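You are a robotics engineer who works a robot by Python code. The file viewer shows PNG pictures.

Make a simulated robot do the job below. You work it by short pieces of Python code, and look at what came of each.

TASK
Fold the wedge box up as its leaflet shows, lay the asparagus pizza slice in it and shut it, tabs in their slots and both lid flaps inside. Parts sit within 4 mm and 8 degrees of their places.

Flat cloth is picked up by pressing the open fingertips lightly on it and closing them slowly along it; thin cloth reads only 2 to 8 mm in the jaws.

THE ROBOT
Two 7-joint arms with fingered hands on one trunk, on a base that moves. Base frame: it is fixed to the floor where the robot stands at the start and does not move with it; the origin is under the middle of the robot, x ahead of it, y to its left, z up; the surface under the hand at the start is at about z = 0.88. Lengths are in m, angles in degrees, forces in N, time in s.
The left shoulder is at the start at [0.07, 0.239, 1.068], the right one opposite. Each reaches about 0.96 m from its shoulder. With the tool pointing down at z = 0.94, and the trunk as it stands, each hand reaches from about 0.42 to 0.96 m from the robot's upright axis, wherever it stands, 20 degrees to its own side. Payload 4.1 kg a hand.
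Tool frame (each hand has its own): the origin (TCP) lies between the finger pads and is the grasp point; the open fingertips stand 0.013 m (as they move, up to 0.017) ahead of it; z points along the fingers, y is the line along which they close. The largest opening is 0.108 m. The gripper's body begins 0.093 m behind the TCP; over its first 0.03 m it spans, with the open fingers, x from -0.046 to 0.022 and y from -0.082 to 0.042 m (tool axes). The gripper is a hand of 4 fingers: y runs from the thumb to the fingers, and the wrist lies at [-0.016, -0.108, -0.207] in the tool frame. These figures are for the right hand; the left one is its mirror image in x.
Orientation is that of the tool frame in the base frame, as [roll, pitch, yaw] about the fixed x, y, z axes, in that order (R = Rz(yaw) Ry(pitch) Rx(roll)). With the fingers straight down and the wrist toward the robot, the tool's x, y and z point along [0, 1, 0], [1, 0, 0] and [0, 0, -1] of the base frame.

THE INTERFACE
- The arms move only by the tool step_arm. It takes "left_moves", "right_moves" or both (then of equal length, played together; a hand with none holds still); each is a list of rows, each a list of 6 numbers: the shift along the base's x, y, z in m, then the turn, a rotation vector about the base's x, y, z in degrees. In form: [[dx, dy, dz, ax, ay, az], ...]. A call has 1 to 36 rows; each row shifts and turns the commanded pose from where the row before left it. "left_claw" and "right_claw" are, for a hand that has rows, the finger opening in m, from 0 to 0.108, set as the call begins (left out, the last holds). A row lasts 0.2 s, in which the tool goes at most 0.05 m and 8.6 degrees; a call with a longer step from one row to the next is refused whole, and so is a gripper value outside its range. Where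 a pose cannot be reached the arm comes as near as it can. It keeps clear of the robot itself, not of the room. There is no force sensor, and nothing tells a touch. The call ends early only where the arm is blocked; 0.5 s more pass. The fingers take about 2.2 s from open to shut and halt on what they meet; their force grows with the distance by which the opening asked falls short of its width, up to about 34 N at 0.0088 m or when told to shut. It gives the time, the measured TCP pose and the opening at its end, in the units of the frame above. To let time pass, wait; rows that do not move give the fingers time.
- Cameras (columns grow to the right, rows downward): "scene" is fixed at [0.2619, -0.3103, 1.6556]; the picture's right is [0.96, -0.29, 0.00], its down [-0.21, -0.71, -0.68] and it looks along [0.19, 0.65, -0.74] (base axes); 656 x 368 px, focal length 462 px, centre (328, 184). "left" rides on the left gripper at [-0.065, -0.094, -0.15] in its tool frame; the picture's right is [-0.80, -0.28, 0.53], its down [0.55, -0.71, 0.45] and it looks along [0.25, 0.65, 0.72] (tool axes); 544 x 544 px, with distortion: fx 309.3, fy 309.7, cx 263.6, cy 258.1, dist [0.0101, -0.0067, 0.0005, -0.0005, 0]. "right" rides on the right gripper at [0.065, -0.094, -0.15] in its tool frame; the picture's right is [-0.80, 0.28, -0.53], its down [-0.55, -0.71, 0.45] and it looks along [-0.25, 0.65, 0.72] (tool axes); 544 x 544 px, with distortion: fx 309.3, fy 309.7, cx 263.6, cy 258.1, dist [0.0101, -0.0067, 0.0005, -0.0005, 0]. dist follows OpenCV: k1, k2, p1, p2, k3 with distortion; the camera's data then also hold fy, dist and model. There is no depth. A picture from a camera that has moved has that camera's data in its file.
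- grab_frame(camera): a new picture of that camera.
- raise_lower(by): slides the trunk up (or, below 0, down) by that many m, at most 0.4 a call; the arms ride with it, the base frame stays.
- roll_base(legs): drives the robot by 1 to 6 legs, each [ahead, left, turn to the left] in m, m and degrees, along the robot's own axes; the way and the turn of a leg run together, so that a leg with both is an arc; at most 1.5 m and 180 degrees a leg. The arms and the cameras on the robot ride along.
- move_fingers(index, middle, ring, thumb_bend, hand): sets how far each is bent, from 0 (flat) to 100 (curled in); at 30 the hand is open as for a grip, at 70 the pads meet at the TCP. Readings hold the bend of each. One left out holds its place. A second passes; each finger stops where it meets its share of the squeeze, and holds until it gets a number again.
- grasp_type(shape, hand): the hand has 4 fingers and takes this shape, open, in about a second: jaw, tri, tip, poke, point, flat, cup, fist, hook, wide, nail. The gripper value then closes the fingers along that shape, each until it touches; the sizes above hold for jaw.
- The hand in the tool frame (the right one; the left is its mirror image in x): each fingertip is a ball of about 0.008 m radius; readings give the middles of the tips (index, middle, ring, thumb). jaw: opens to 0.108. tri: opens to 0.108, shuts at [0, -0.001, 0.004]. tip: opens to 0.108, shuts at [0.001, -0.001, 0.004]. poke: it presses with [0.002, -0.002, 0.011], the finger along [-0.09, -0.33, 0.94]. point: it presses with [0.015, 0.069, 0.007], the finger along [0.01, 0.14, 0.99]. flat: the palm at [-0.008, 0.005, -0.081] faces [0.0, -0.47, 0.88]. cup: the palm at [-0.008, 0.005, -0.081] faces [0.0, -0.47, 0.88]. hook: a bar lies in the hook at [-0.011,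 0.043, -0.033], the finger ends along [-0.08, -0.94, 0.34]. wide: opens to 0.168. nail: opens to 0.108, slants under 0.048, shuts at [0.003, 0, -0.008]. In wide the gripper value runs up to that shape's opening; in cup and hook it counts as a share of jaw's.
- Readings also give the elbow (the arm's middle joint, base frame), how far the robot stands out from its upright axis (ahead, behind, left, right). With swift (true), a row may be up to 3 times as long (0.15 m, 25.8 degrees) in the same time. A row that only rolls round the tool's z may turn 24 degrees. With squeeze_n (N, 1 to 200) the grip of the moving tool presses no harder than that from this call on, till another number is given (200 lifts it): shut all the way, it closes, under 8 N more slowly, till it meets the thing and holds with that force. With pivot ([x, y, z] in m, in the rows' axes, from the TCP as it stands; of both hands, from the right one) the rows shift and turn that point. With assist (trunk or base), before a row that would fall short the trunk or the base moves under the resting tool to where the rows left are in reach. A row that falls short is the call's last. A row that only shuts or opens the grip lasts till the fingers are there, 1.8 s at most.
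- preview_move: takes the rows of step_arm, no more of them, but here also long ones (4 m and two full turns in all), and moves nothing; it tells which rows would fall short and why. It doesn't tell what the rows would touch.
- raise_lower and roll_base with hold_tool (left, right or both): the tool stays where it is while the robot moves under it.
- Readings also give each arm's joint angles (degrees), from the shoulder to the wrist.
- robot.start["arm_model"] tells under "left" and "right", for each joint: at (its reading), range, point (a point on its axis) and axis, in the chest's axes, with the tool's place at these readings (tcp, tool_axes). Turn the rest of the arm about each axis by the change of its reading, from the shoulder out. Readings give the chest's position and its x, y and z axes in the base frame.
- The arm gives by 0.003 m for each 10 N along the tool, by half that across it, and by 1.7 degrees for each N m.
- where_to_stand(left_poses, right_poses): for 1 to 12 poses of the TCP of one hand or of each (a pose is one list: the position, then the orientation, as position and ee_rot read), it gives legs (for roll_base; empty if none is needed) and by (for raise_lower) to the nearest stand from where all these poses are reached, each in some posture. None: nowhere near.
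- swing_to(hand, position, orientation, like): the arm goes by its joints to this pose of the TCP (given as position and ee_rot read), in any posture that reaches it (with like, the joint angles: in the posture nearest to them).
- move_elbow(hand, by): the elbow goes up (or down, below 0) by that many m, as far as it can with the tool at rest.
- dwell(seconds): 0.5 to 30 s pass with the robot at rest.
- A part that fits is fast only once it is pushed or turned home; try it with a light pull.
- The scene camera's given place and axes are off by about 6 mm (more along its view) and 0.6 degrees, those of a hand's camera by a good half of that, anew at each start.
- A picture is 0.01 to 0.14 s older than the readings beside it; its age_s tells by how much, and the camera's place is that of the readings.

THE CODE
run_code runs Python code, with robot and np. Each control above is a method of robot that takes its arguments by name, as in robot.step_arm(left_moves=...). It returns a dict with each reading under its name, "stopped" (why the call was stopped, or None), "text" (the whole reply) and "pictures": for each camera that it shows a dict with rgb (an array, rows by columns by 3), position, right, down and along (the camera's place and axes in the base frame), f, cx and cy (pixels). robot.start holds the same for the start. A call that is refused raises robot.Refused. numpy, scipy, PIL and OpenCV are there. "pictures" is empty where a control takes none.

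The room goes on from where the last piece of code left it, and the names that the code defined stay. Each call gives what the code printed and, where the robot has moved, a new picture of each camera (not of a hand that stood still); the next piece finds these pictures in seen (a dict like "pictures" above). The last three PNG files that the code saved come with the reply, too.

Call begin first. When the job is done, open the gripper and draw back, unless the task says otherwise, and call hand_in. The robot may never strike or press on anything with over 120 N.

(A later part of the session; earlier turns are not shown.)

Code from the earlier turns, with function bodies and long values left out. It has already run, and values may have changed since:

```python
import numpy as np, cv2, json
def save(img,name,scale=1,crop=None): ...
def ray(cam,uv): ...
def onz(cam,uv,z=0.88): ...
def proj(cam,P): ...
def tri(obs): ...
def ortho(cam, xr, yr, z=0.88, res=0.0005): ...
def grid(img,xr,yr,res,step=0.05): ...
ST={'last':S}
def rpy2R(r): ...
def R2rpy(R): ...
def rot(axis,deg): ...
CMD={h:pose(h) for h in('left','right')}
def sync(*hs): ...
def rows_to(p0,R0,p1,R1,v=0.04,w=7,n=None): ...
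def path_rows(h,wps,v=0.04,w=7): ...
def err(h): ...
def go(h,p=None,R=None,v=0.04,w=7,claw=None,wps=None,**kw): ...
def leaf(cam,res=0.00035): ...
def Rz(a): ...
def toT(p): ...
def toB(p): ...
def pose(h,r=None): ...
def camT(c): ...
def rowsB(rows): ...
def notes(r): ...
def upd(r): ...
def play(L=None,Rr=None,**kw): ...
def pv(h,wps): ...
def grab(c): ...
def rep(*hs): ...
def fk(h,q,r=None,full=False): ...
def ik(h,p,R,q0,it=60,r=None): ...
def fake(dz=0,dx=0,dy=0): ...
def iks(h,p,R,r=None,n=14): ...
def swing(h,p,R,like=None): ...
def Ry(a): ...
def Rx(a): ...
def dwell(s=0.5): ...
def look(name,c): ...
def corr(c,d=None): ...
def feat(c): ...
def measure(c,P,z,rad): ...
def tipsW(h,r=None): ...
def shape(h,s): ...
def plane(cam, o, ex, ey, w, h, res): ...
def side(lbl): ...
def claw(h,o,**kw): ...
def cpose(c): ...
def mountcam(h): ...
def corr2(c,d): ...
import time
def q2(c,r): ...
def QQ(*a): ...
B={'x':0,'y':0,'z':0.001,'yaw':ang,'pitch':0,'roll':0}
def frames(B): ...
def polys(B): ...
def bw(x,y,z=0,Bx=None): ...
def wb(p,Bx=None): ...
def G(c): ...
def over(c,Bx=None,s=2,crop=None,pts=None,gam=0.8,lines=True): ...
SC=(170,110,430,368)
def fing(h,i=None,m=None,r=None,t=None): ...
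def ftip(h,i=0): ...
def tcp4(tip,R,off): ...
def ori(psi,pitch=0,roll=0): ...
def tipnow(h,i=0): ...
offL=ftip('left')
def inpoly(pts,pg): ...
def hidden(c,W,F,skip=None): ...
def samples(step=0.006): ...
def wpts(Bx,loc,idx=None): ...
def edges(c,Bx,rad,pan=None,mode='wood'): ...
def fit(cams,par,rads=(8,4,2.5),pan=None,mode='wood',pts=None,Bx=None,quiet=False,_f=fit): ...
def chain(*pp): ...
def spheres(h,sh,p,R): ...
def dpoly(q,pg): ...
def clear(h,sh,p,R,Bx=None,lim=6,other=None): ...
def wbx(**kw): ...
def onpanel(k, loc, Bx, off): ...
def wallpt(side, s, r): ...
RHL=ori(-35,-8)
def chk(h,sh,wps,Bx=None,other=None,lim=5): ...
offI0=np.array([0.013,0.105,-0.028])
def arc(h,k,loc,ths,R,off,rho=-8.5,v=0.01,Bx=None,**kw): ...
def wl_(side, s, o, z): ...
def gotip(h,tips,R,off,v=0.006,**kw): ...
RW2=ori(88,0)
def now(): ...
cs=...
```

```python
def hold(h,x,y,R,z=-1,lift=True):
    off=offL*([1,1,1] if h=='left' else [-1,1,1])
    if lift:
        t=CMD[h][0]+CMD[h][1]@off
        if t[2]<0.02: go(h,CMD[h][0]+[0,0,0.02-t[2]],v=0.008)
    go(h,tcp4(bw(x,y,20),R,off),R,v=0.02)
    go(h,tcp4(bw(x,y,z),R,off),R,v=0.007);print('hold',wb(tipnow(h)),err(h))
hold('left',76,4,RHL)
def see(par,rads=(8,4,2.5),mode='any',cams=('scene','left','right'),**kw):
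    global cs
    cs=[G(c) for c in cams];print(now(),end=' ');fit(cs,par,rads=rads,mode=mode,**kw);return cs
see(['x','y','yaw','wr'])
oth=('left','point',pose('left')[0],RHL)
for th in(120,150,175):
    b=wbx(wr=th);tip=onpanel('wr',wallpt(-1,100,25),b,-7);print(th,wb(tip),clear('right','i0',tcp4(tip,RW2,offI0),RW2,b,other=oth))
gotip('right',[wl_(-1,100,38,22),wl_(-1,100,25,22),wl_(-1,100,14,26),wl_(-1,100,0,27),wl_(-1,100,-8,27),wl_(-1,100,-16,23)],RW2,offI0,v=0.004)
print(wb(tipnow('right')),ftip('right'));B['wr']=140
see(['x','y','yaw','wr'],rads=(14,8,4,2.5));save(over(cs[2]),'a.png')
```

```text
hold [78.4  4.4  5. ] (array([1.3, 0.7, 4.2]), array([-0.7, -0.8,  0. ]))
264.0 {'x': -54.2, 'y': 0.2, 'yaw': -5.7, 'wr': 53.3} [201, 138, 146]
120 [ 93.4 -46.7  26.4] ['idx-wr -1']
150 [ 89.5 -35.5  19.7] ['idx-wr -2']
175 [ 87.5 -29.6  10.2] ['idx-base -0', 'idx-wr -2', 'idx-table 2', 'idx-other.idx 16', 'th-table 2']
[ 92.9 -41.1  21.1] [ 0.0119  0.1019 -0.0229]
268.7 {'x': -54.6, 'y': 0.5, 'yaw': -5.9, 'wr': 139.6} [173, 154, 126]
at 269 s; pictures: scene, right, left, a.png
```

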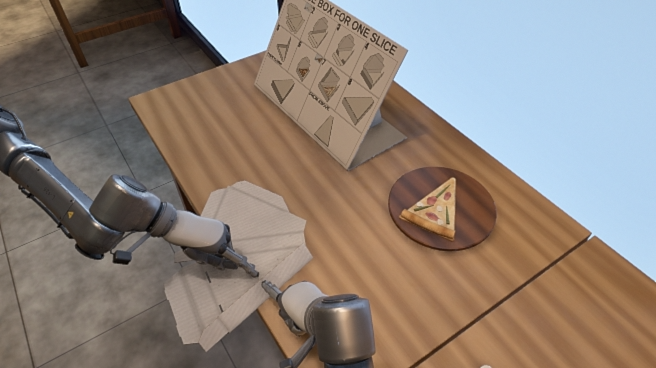

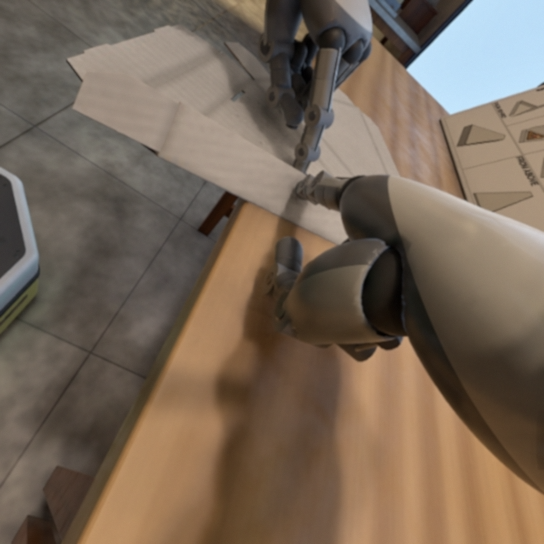

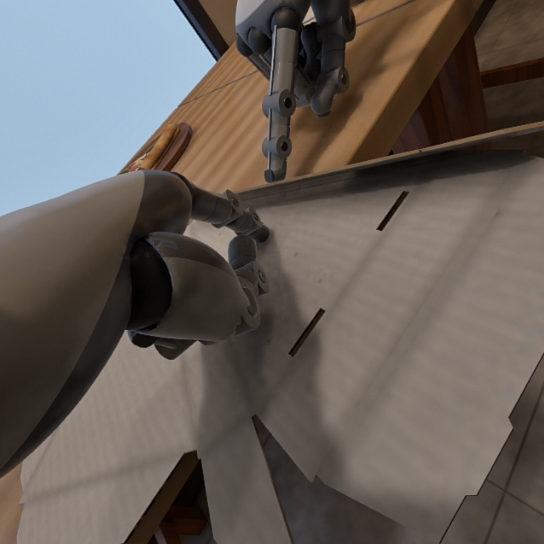

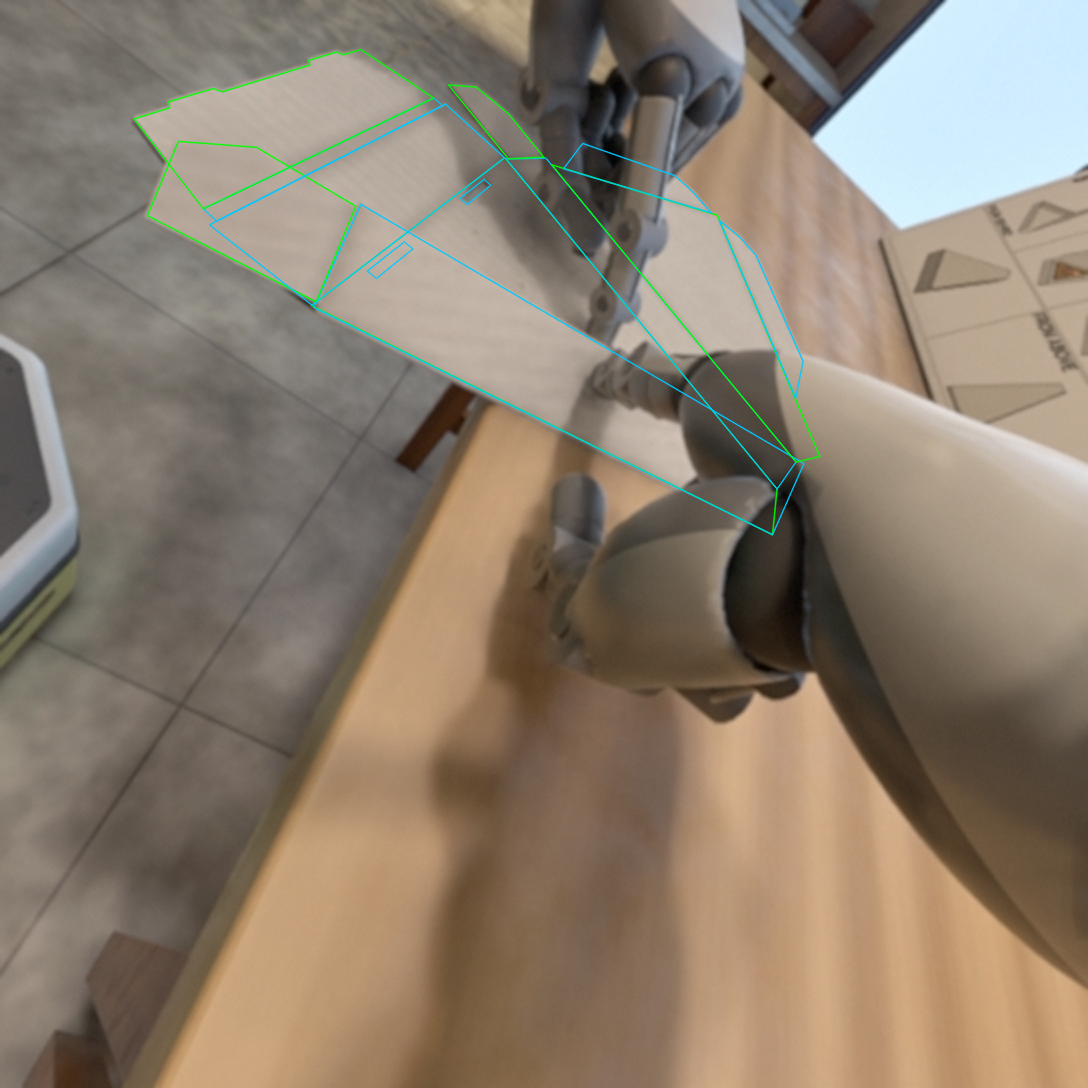

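```python
gotip('right',[wl_(-1,100,-6,27),wl_(-1,100,12,28),wl_(-1,100,38,30)],RW2,offI0,v=0.01)
B['wr']=80
for d in(0.5,1,3):
    dwell(d);see(['x','y','yaw','wr'],rads=(14,8,4,2.5))
save(over(cs[1]),'a.png')
```

```text
271.1 {'x': -54.2, 'y': 0.6, 'yaw': -5.7, 'wr': 53.0} [199, 135, 141]
272.1 {'x': -54.0, 'y': 0.6, 'yaw': -5.6, 'wr': 52.7} [199, 142, 137]
275.1 {'x': -54.1, 'y': 0.6, 'yaw': -5.7, 'wr': 52.8} [199, 135, 137]
at 275 s; pictures: scene, right, left, a.png
```

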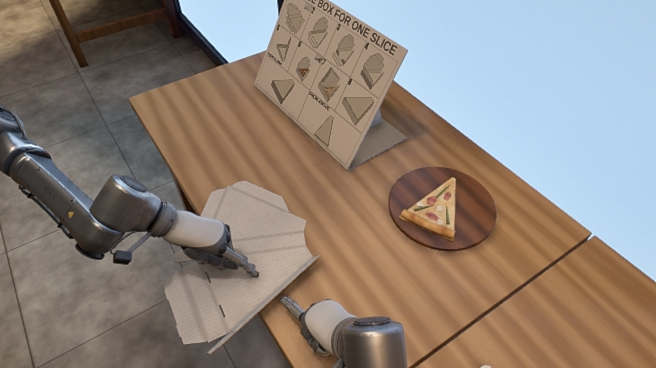

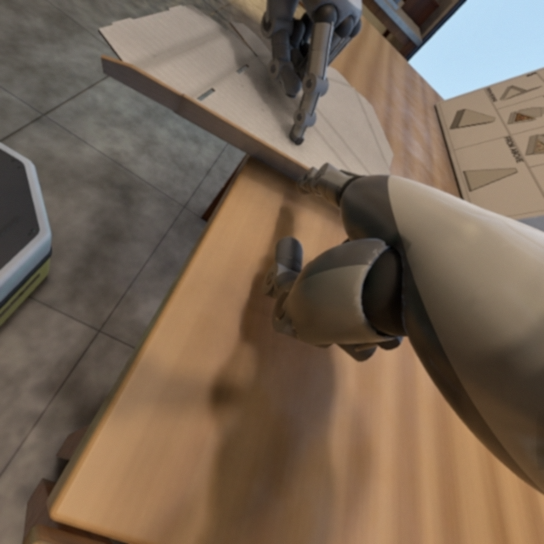

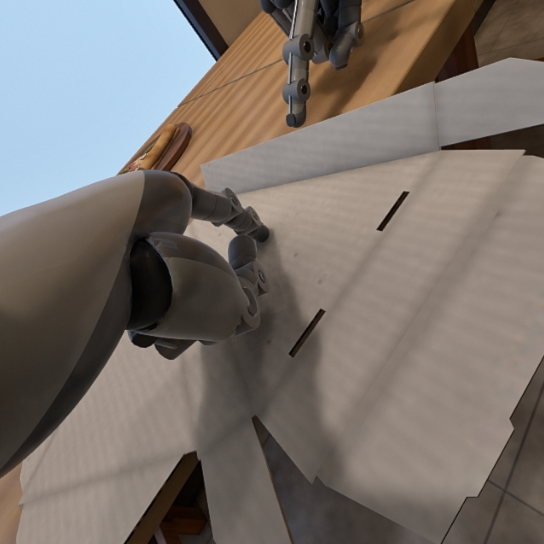

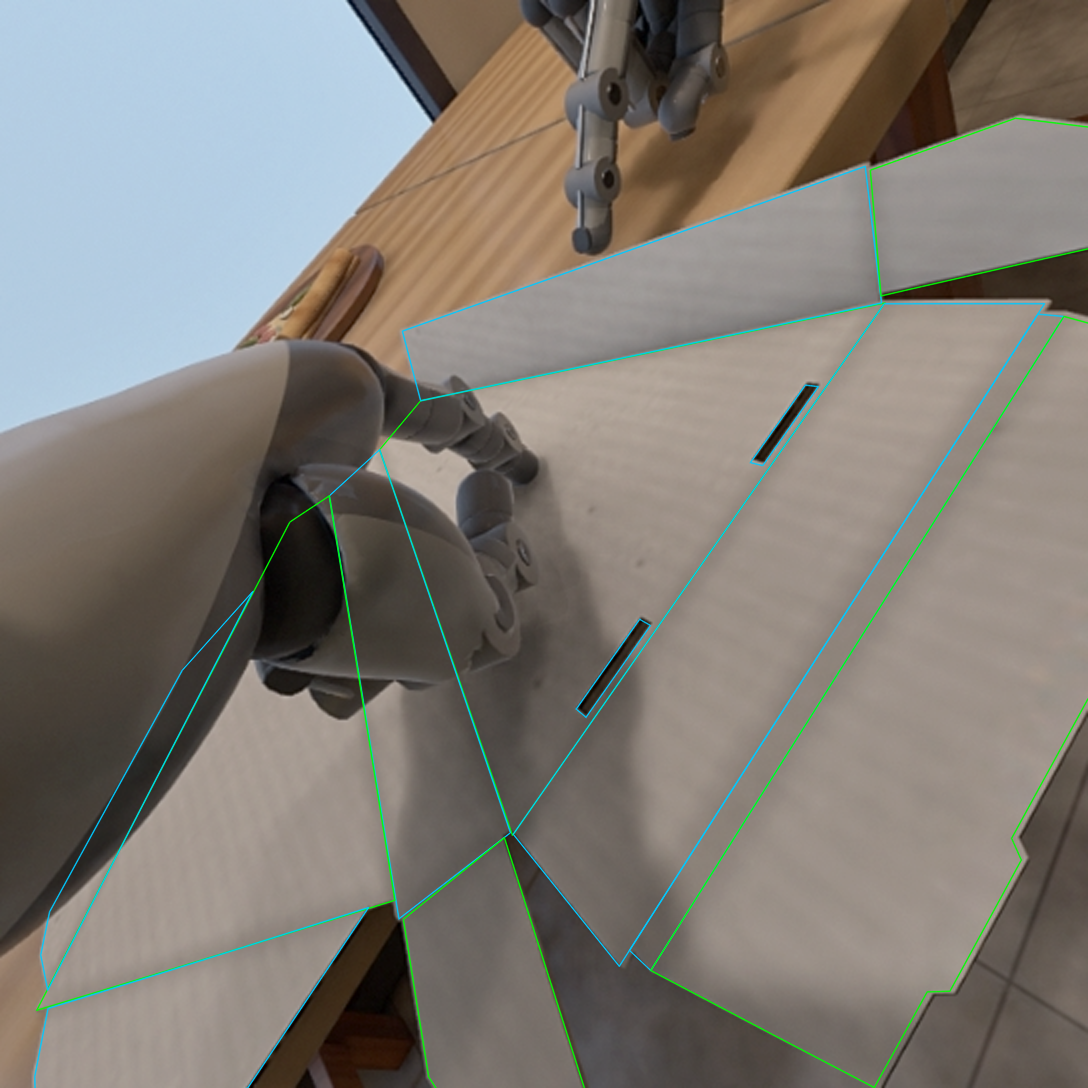

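```python
gotip('right',[wl_(-1,100,38,22),wl_(-1,100,25,22),wl_(-1,100,14,26),wl_(-1,100,0,27),wl_(-1,100,-8,27),wl_(-1,100,-17,22),wl_(-1,100,-21,17)],RW2,offI0,v=0.004)
B['wr']=150;dwell(1);see(['x','y','yaw','wr'],rads=(14,8,4,2.5));print(wb(tipnow('right')),ftip('right'))
dwell(25);see(['x','y','yaw','wr']);print(wb(tipnow('right')),ftip('right'))
gotip('right',[wl_(-1,100,-16,23),wl_(-1,100,-6,27),wl_(-1,100,12,28),wl_(-1,100,38,30)],RW2,offI0,v=0.01)
B['wr']=65
for d in(0.5,3):
    dwell(d);see(['x','y','yaw','wr'],rads=(14,8,4,2.5))
```

```text
280.9 {'x': -54.2, 'y': -0.3, 'yaw': -5.6, 'wr': 148.0} [174, 107, 117]
[ 89.  -27.5  29. ] [ 0.0135  0.1067 -0.0313]
306.3 {'x': -54.7, 'y': 0.5, 'yaw': -6.0, 'wr': 142.6} [173, 111, 118]
[ 89.8 -34.5  14.8] [ 0.0123  0.1051 -0.027 ]
308.8 {'x': -54.4, 'y': 0.6, 'yaw': -5.6, 'wr': 55.2} [201, 139, 149]
311.8 {'x': -54.4, 'y': 0.6, 'yaw': -5.7, 'wr': 55.2} [200, 139, 146]
at 312 s; pictures: scene, left
```

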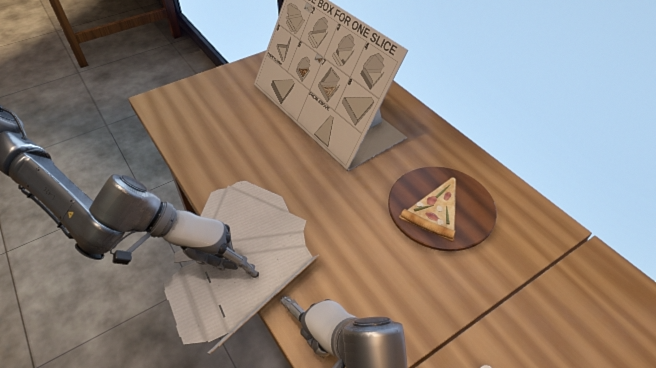

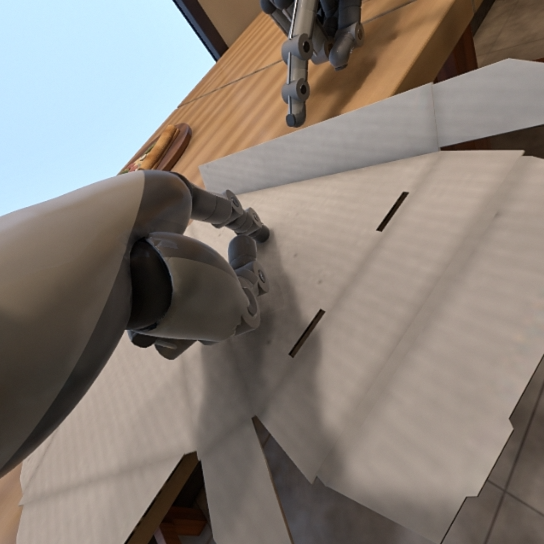

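```python
t0=time.time()
gotip('right',[wl_(-1,100,38,22),wl_(-1,100,25,22),wl_(-1,100,14,26),wl_(-1,100,0,27),wl_(-1,100,-8,27),wl_(-1,100,-14,24)],RW2,offI0,v=0.004)
B['wr']=135
for k in range(4):
    dwell(30);see(['x','y','yaw','wr'],rads=(14,8,4,2.5));print(wb(tipnow('right')),ftip('right'),err('right')[0],time.time()-t0)
gotip('right',[wl_(-1,100,-6,27),wl_(-1,100,12,28),wl_(-1,100,38,30)],RW2,offI0,v=0.01)
B['wr']=65
for d in(0.5,3):
    dwell(d);see(['x','y','yaw','wr'],rads=(14,8,4,2.5))
```

```text
346.0 {'x': -54.7, 'y': 0.8, 'yaw': -5.8, 'wr': 142.2} [183, 116, 122]
[ 94.6 -41.9  20.2] [ 0.0122  0.1037 -0.0252] [ 2.5 -1.1 -1. ] 57.71394944190979
376.0 {'x': -55.4, 'y': 0.8, 'yaw': -6.0, 'wr': 142.2} [185, 113, 119]
[ 95.3 -41.7  20.2] [ 0.0122  0.1037 -0.0252] [ 2.4 -1.1 -1. ] 105.59657263755798
406.0 {'x': -55.3, 'y': 0.8, 'yaw': -6.0, 'wr': 142.2} [187, 113, 115]
[ 95.2 -41.7  20.2] [ 0.0122  0.1037 -0.0252] [ 2.4 -1.1 -1. ] 153.3722004890442
436.0 {'x': -54.5, 'y': 0.8, 'yaw': -5.7, 'wr': 142.2} [182, 111, 124]
[ 94.3 -42.1  20.2] [ 0.0122  0.1037 -0.0252] [ 2.4 -1.1 -1. ] 204.05863618850708
438.1 {'x': -54.4, 'y': 0.5, 'yaw': -5.7, 'wr': 51.2} [177, 137, 126]
441.1 {'x': -54.4, 'y': 0.5, 'yaw': -5.7, 'wr': 51.1} [177, 138, 129]
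at 441 s; pictures: scene, left
```

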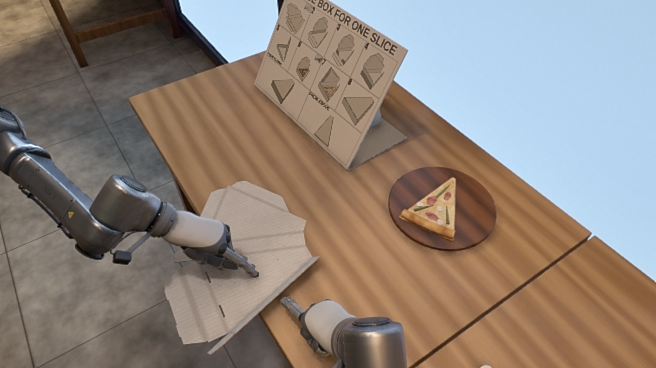

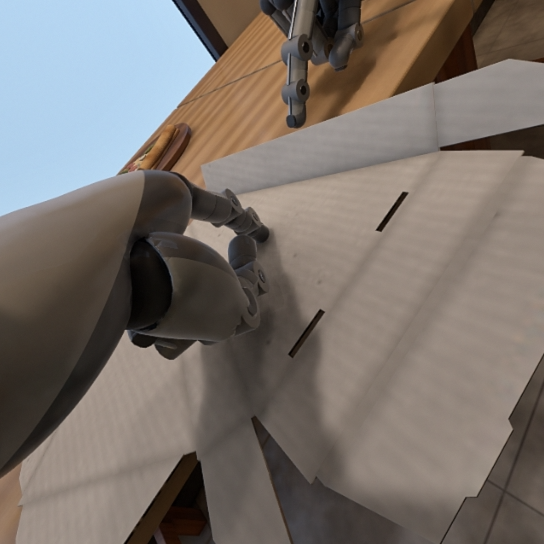

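```python
offR=offL*[-1,1,1];offI0L=offI0*[-1,1,1]
gotip('right',[wl_(-1,100,50,70)],RW2,offI0,v=0.02)
shape('right','point')
# lift the left hold slowly
go('left',CMD['left'][0]+[0,0,0.012],v=0.002);go('left',CMD['left'][0]+[-0.02,0.02,0.06],v=0.02)
see(['x','y','yaw','wr'])
RHR=ori(40,-8);pHR=tcp4(bw(72,15,5),RHR,offR)
RWL=ori(-48,-55)
for th in(0,30,60,90,105):
    b=wbx(wl=th);tip=onpanel('wl',wallpt(1,18,25),b,-8.5);p=tcp4(tip,RWL,offI0L)
    print(th,wb(tip),np.round(tip*1000),clear('left','i0',p,RWL,b,other=('right','point',pHR,RHR)),clear('right','point',pHR,RHR,b))
p0=tcp4(onpanel('wl',wallpt(1,18,25),B,-20),RWL,offI0L)
wpsL=[([-0.17,0.28,0.08],ori(-42,-30)),(p0+[-0.06,0.06,-0.005],RWL),(p0,RWL)]
print(chk('left','i0',wpsL),pv('left',wpsL))
```

```text
445.9 {'x': -58.9, 'y': 3.3, 'yaw': -4.8, 'wr': 50.4} [187, 177, 184]
0 [ 26.  103.2  -7.5] [-24. 104.  -7.] ['idx-wl 2', 'idx-el 2', 'idx-lid 3'] ['idx-base -5', 'idx-table -4']
30 [ 26.3 104.    6.2] [-24. 105.   6.] ['idx-wl 1', 'idx-el 6', 'idx-lid 6'] ['idx-base -5', 'idx-table -4']
60 [24.3 98.3 18.5] [-26.  99.  19.] ['idx-wl 1'] ['idx-base -5', 'idx-table -4']
90 [20.6 87.4 26.1] [-31.  89.  26.] ['idx-wl 0'] ['idx-base -5', 'idx-table -4']
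105 [18.4 81.  27.5] [-34.  82.  27.] ['idx-wl -0', 'idx-el 5'] ['idx-base -5', 'idx-table -4']
{} every row is in reach
at 446 s; pictures: scene, right, left
```

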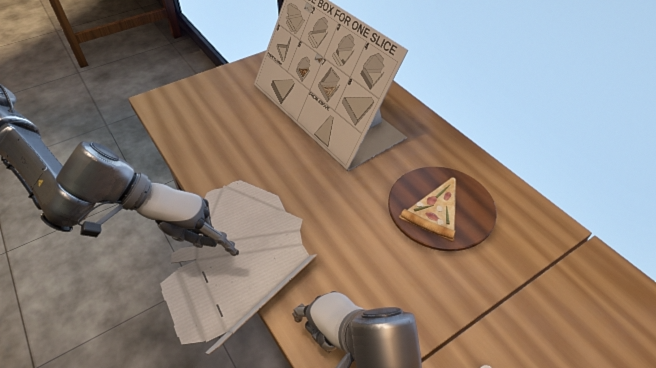

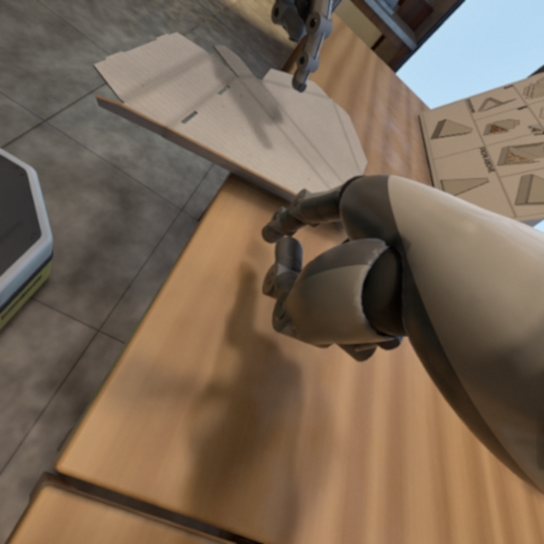

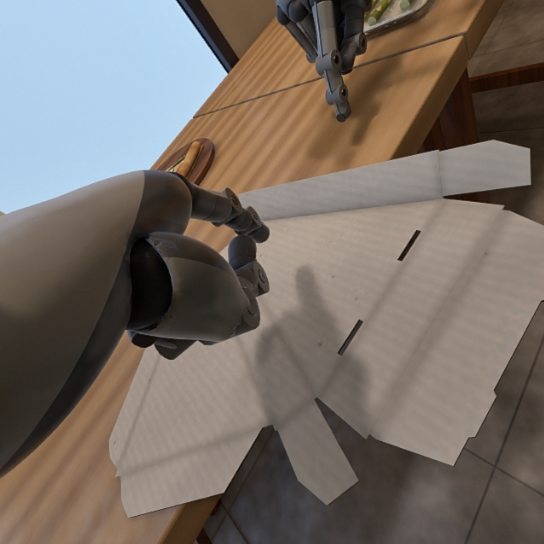

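```python
go('left',[-0.12,0.22,0.10],ori(-40,-15),v=0.03);fing('left',i=0);dwell(0.5)
hold('right',78,15,RHR,z=-5)
see(['x','y','yaw'],cams=('scene','right'))
p0=tcp4(onpanel('wl',wallpt(1,24,26),B,-20),RWL,offI0L)
wpsL=[([-0.17,0.28,0.08],ori(-42,-30)),(p0+[-0.06,0.06,-0.005],RWL),(p0,RWL)]
w=chk('left','i0',wpsL);print(w)
go('left',wps=wpsL,v=0.03);print(wb(tipnow('left')),ftip('left'))
go('left',wps=arc('left','wl',wallpt(1,24,27),np.arange(0,61,6),RWL,offI0L),v=0.005);print(wb(tipnow('left')),ftip('left'))
B['wl']=42
see(['x','y','yaw','wl','lid'],rads=(20,14,8,4,2.5),cams=('scene','right'))
save(over(cs[0],s=3,crop=SC),'b.png');save(over(cs[1]),'a.png')
```

```text
hold [81.1 14.4  3.5] (array([ 1. , -0.9,  6. ]), array([ 1.1, -0.7, -0. ]))
454.1 {'x': -58.4, 'y': 4.1, 'yaw': -4.9} [34, 40]
{}
[ 30.2 107.1 -13.4] [-0.0142  0.1069 -0.0303]
[ 32.6 100.4  13.7] [-0.0135  0.1009 -0.0226]
460.5 {'x': -57.2, 'y': 2.7, 'yaw': -5.0, 'wl': 61.7, 'lid': -26.5} [69, 36]
at 461 s; pictures: scene, right, left, b.png, a.png
```

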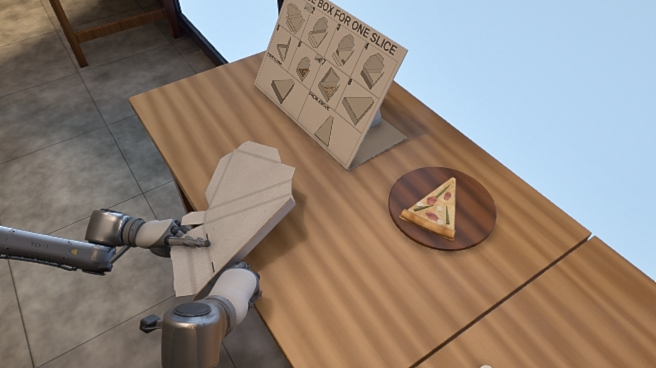

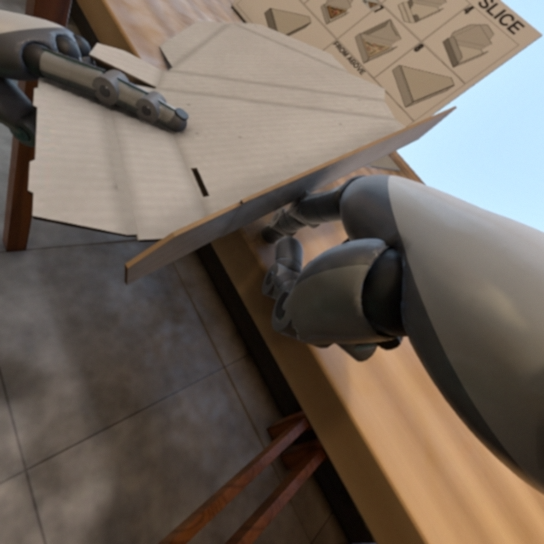

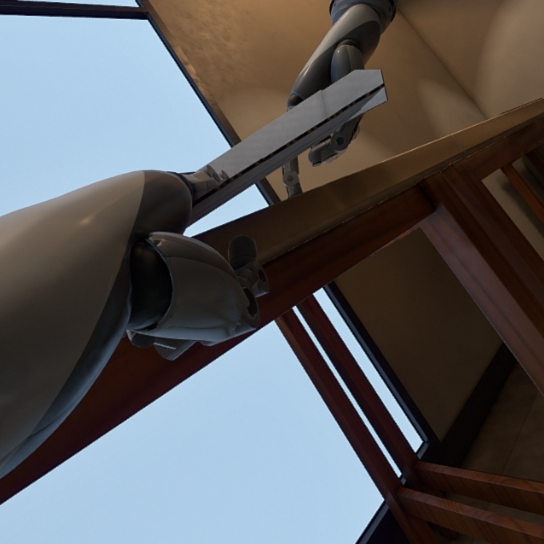

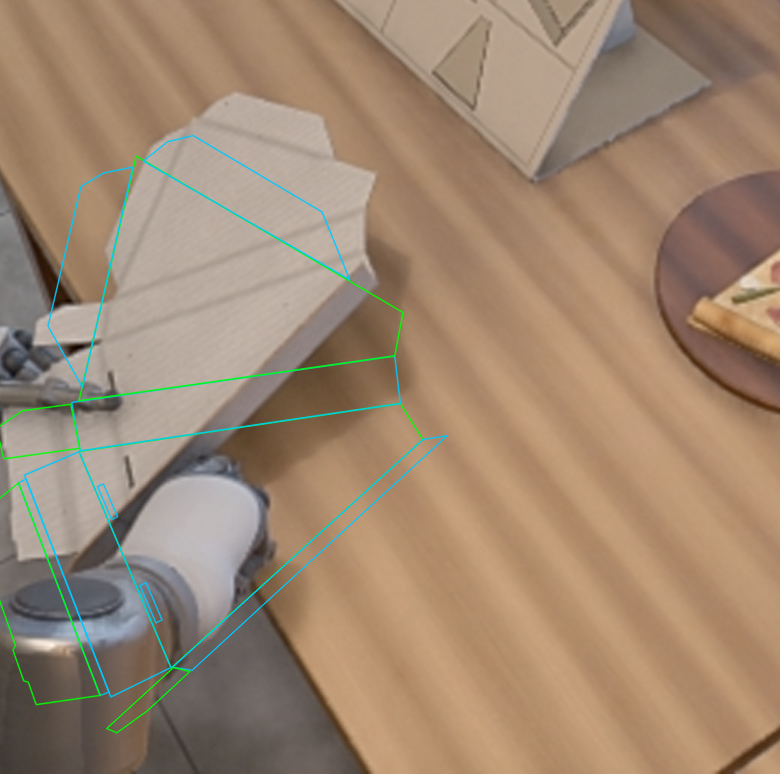

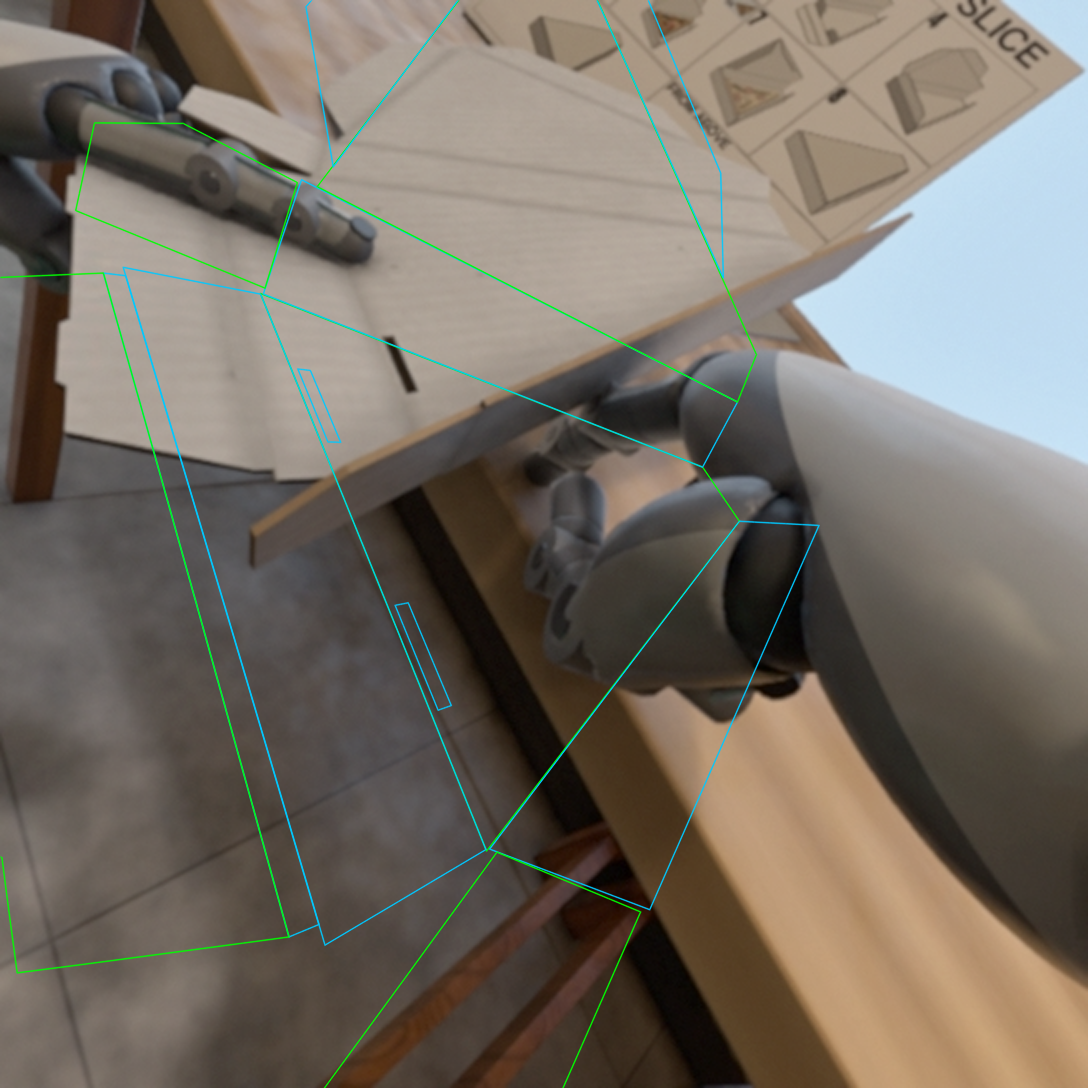

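```python
B.update(wl=0,lid=0,x=-0.05,y=0.09,yaw=0,pitch=-15,z=-0.01)
s_,r_=cs
pts=[(r_,'ri',10,(33,217)),(r_,'ro',2,(137,240)),(r_,'wr',2,(455,107)),(r_,'er',1,(127,283)),(r_,'er',2,(125,266)),(s_,'lid',2,(295,167.4)),(s_,'fs',2,(277.4,148)),(s_,'fs',3,(248.4,140.7)),(s_,'ri',10,(175.7,296))]
par=['x','y','z','yaw','pitch','roll']
fit([],par,pts=pts);fit(cs,par+['wl','lid','ro','wr'],mode='any',pts=pts)
l_=G('left')
save(over(s_,s=3,crop=(130,110,390,368)),'b.png');save(over(r_),'a.png');save(over(l_),'c.png')
print(clear('left','i0',*pose('left'),lim=12),clear('right','point',*pose('right'),lim=12))
print(tipsW('left'),tipsW('right'))
```

```text
{'x': -26.2, 'y': 86.2, 'z': 13.6, 'yaw': -10.5, 'pitch': -24.4, 'roll': -9.0} []
{'x': -28.4, 'y': 85.5, 'z': 23.7, 'yaw': -11.3, 'pitch': -24.6, 'roll': -9.1, 'wl': -15.4, 'lid': 18.1, 'ro': -1.1, 'wr': 48.7} [202, 111]
['idx-base -7', 'idx-ro -10', 'idx-rs -3', 'idx-ri -2', 'curl-el 9', 'curl-rs 10', 'curl-ri 4', 'palm-el 2', 'palm-ri 3'] ['idx-base 8', 'idx-wr 8', 'idx-table -5']
[[-0.0174  0.1013  0.0137]
 [-0.062   0.1863 -0.0557]
 [-0.0542  0.2022 -0.054 ]
 [-0.0446  0.1346 -0.0379]] [[ 0.0238  0.01    0.0028]
 [-0.0255 -0.0648  0.0498]
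 [-0.0179 -0.0795  0.0558]
 [-0.0037 -0.0174  0.0256]]
at 461 s; pictures: b.png, a.png, c.png
```

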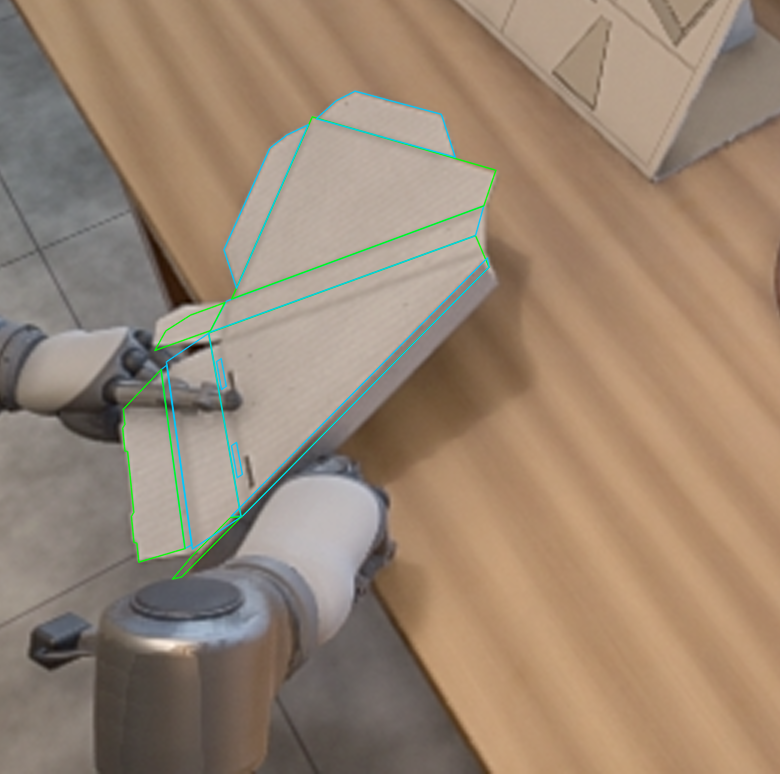

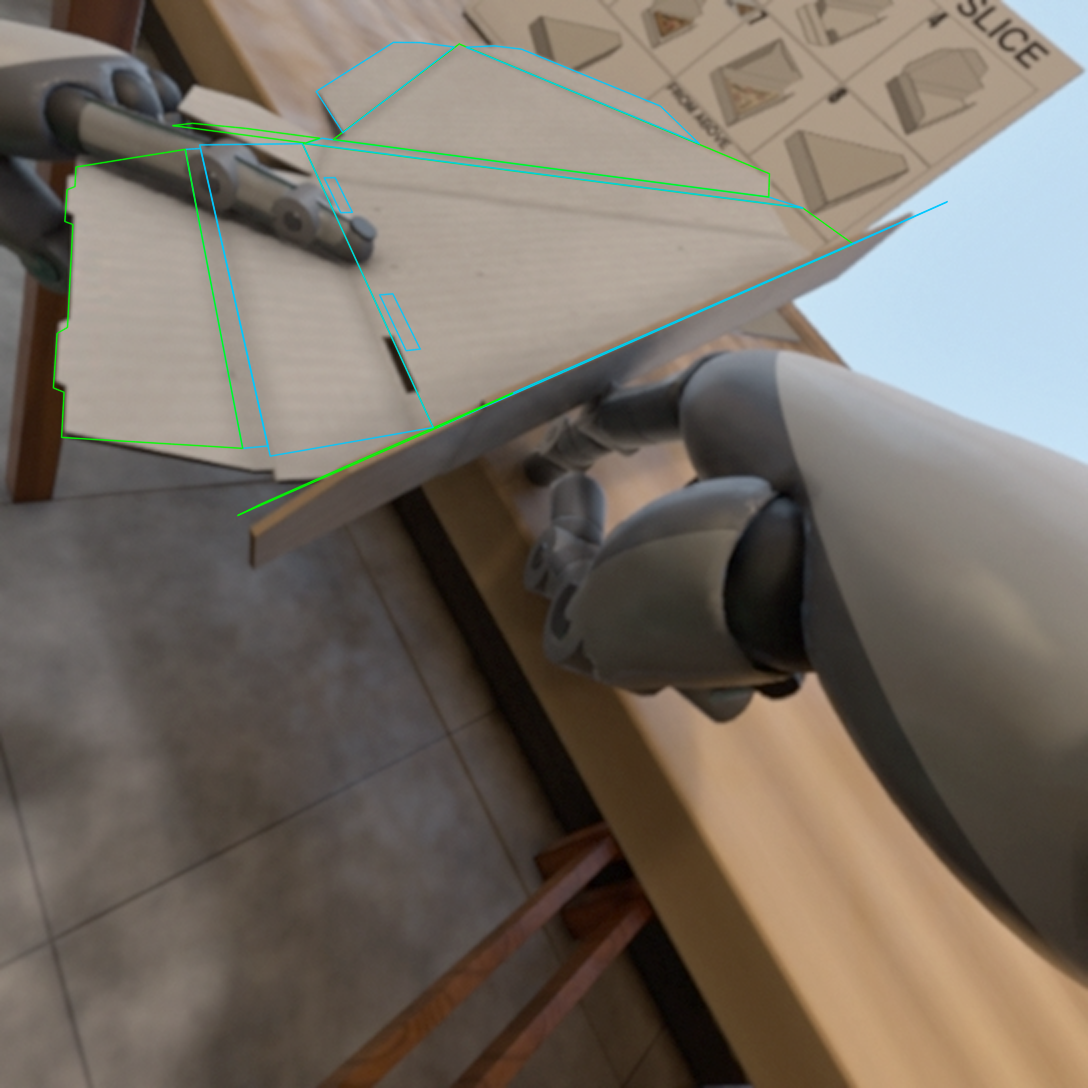

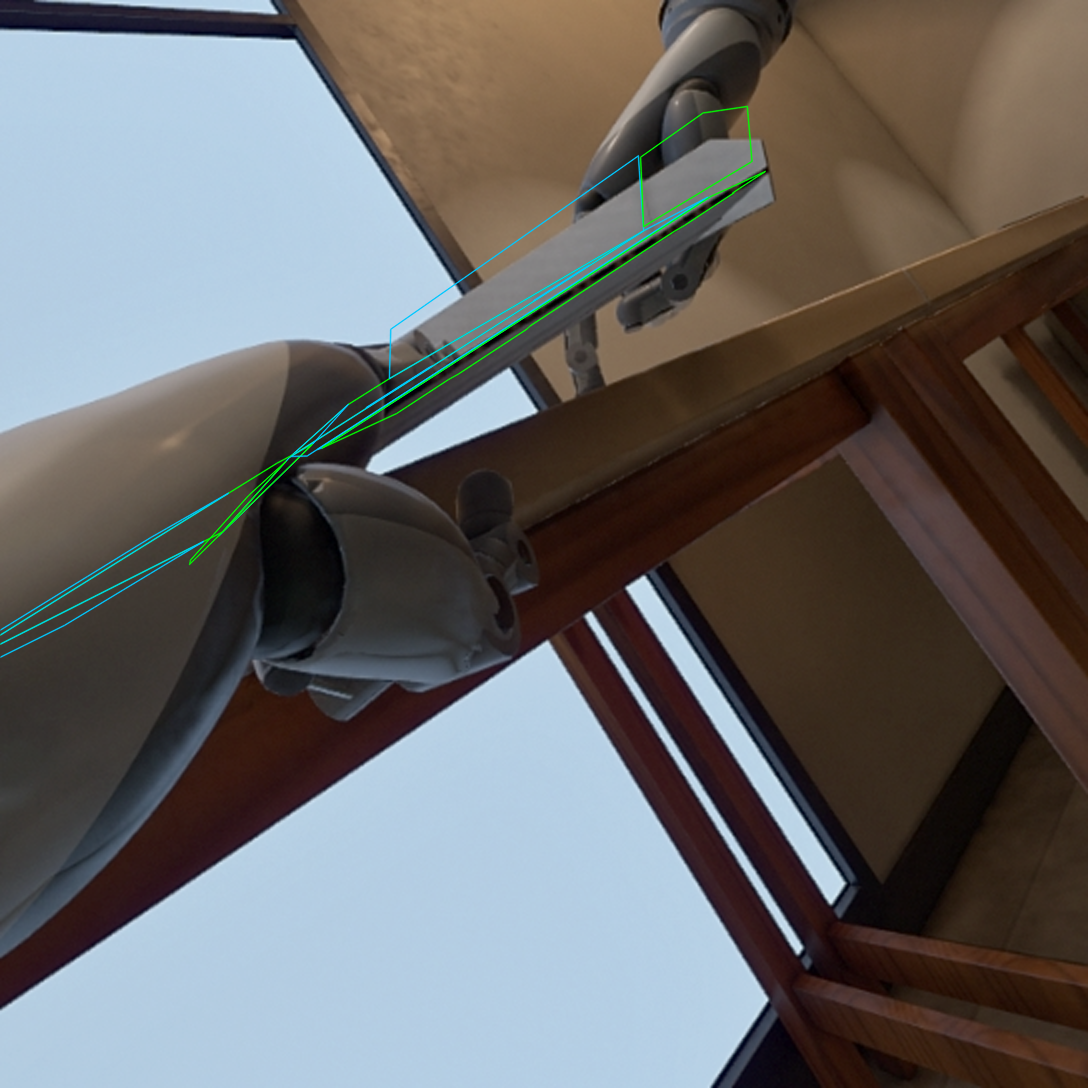

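```python
go('right',CMD['right'][0]+[0,0,0.012],v=0.004)
go('right',CMD['right'][0]+[0.0,-0.07,0.004],v=0.006)
go('right',CMD['right'][0]+[0.0,-0.04,0.04],v=0.015)
cs=[G('scene'),G('left'),G('right')]
save(over(cs[0],s=3,crop=(130,110,390,368),lines=False),'b.png');save(over(cs[2],lines=False),'a.png')
```

```text
at 467 s; pictures: scene, right, left, b.png, a.png
```

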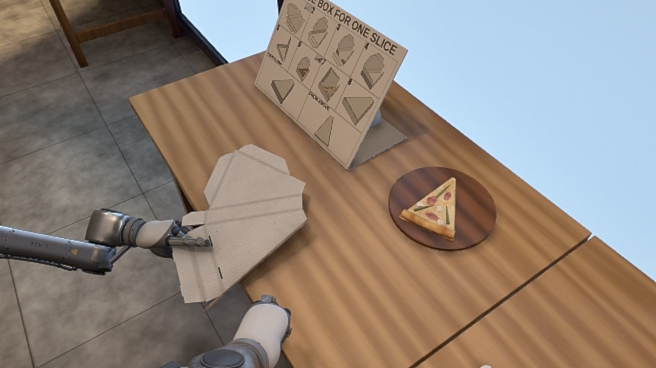

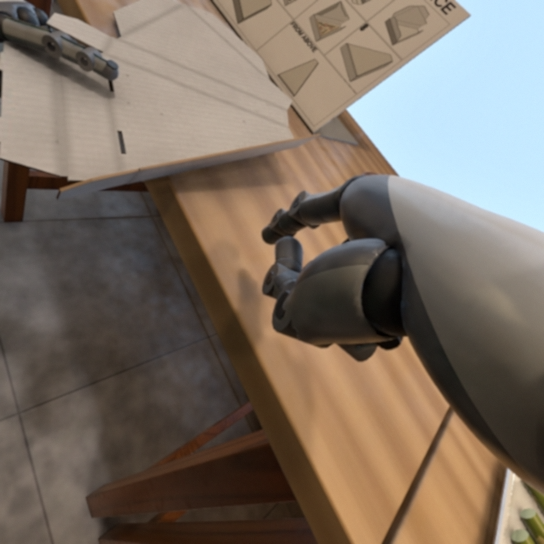

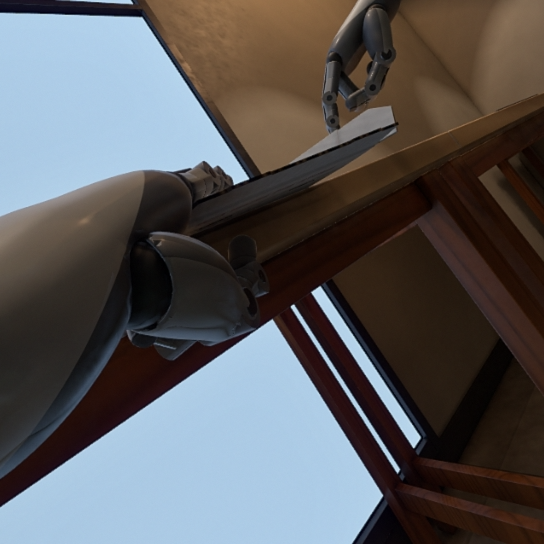

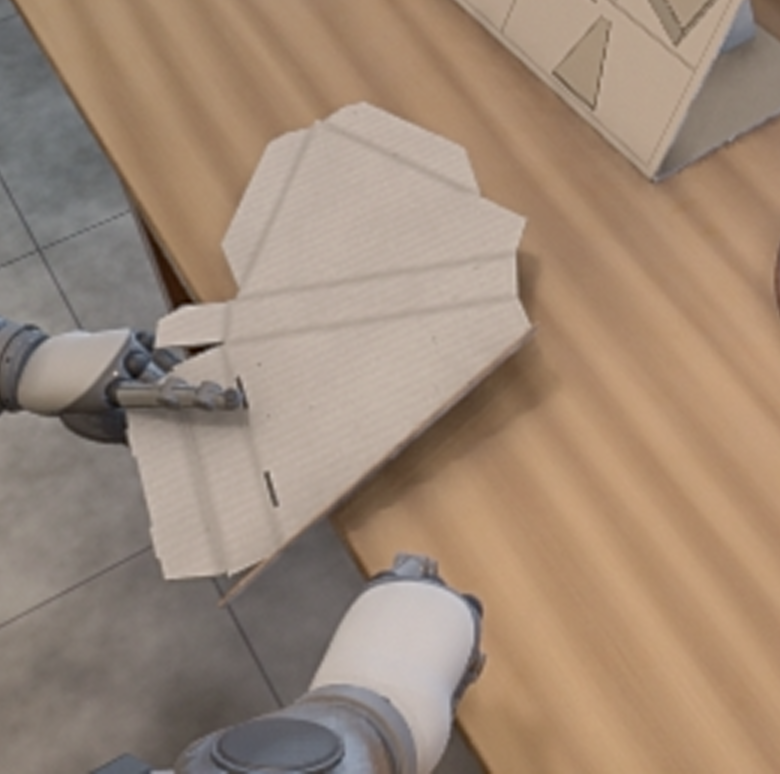

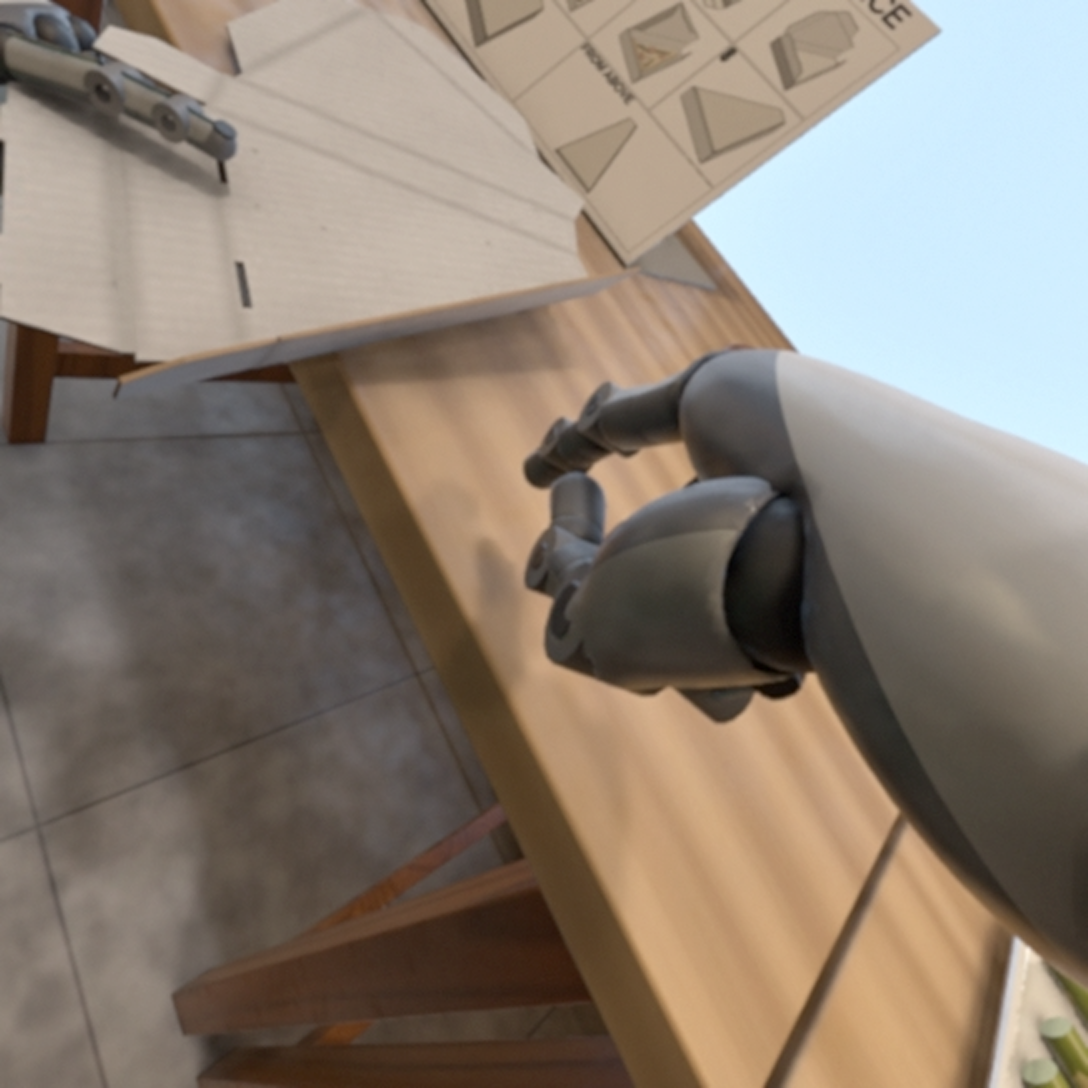

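```python
B.update(wl=0,lid=0,ro=0,wr=52,x=-0.025,y=0.08,yaw=-12,pitch=-12,z=-0.005,roll=0)
s_,l_,r_=cs
def sp(u,v,c0=(130,110),s=3): return ((u+0.5)/s-0.5+c0[0],(v+0.5)/s-0.5+c0[1])
def hp(u,v,s=2): return ((u+0.5)/s-0.5,(v+0.5)/s-0.5)
pts=[(r_,'ro',2,hp(135,362)),(r_,'wr',2,hp(640,270)),(r_,'lid',1,hp(583,209)),(r_,'el',3,hp(108,25)),(s_,'lid',2,sp(526,218)),(s_,'fs',2,sp(465,148)),(s_,'fs',3,sp(362,101)),(s_,'ri',10,sp(166,578)),(s_,'fr',3,sp(221,245))]
fit([],par,pts=pts);fit([s_,r_],par,mode='any',rads=(4,2.5))
print(clear('left','i0',*pose('left'),lim=12))
go('left',CMD['left'][0]+[0.004,0,0.018],v=0.003)
B.update(pitch=-2,z=0.0,roll=0)
see(par,rads=(14,8,4,2.5),cams=('scene','right'))
save(over(cs[0],s=3,crop=(130,110,390,368)),'b.png');print(clear('left','i0',*pose('left'),lim=12))
```

```text
{'x': -20.5, 'y': 77.4, 'z': -1.2, 'yaw': -12.1, 'pitch': -13.5, 'roll': 3.7} []
{'x': -18.1, 'y': 78.0, 'z': -3.5, 'yaw': -11.8, 'pitch': -12.0, 'roll': 3.6} [222, 156]
['idx-base 11', 'idx-ro 5', 'idx-rs 4', 'idx-ri -2', 'curl-el 10', 'curl-rs 12', 'curl-ri 7', 'palm-el 2', 'palm-ri 4']
468.2 {'x': -12.2, 'y': 72.2, 'z': -0.8, 'yaw': -12.6, 'pitch': -0.0, 'roll': 0.9} [196, 194]
['idx-ri 6', 'curl-el 7', 'curl-ro 10', 'curl-rs 7', 'curl-ri 6', 'th-ro 8', 'th-rs 8', 'th-ri 8', 'palm-el 7', 'palm-ri 10']
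at 468 s; pictures: scene, left, b.png
```

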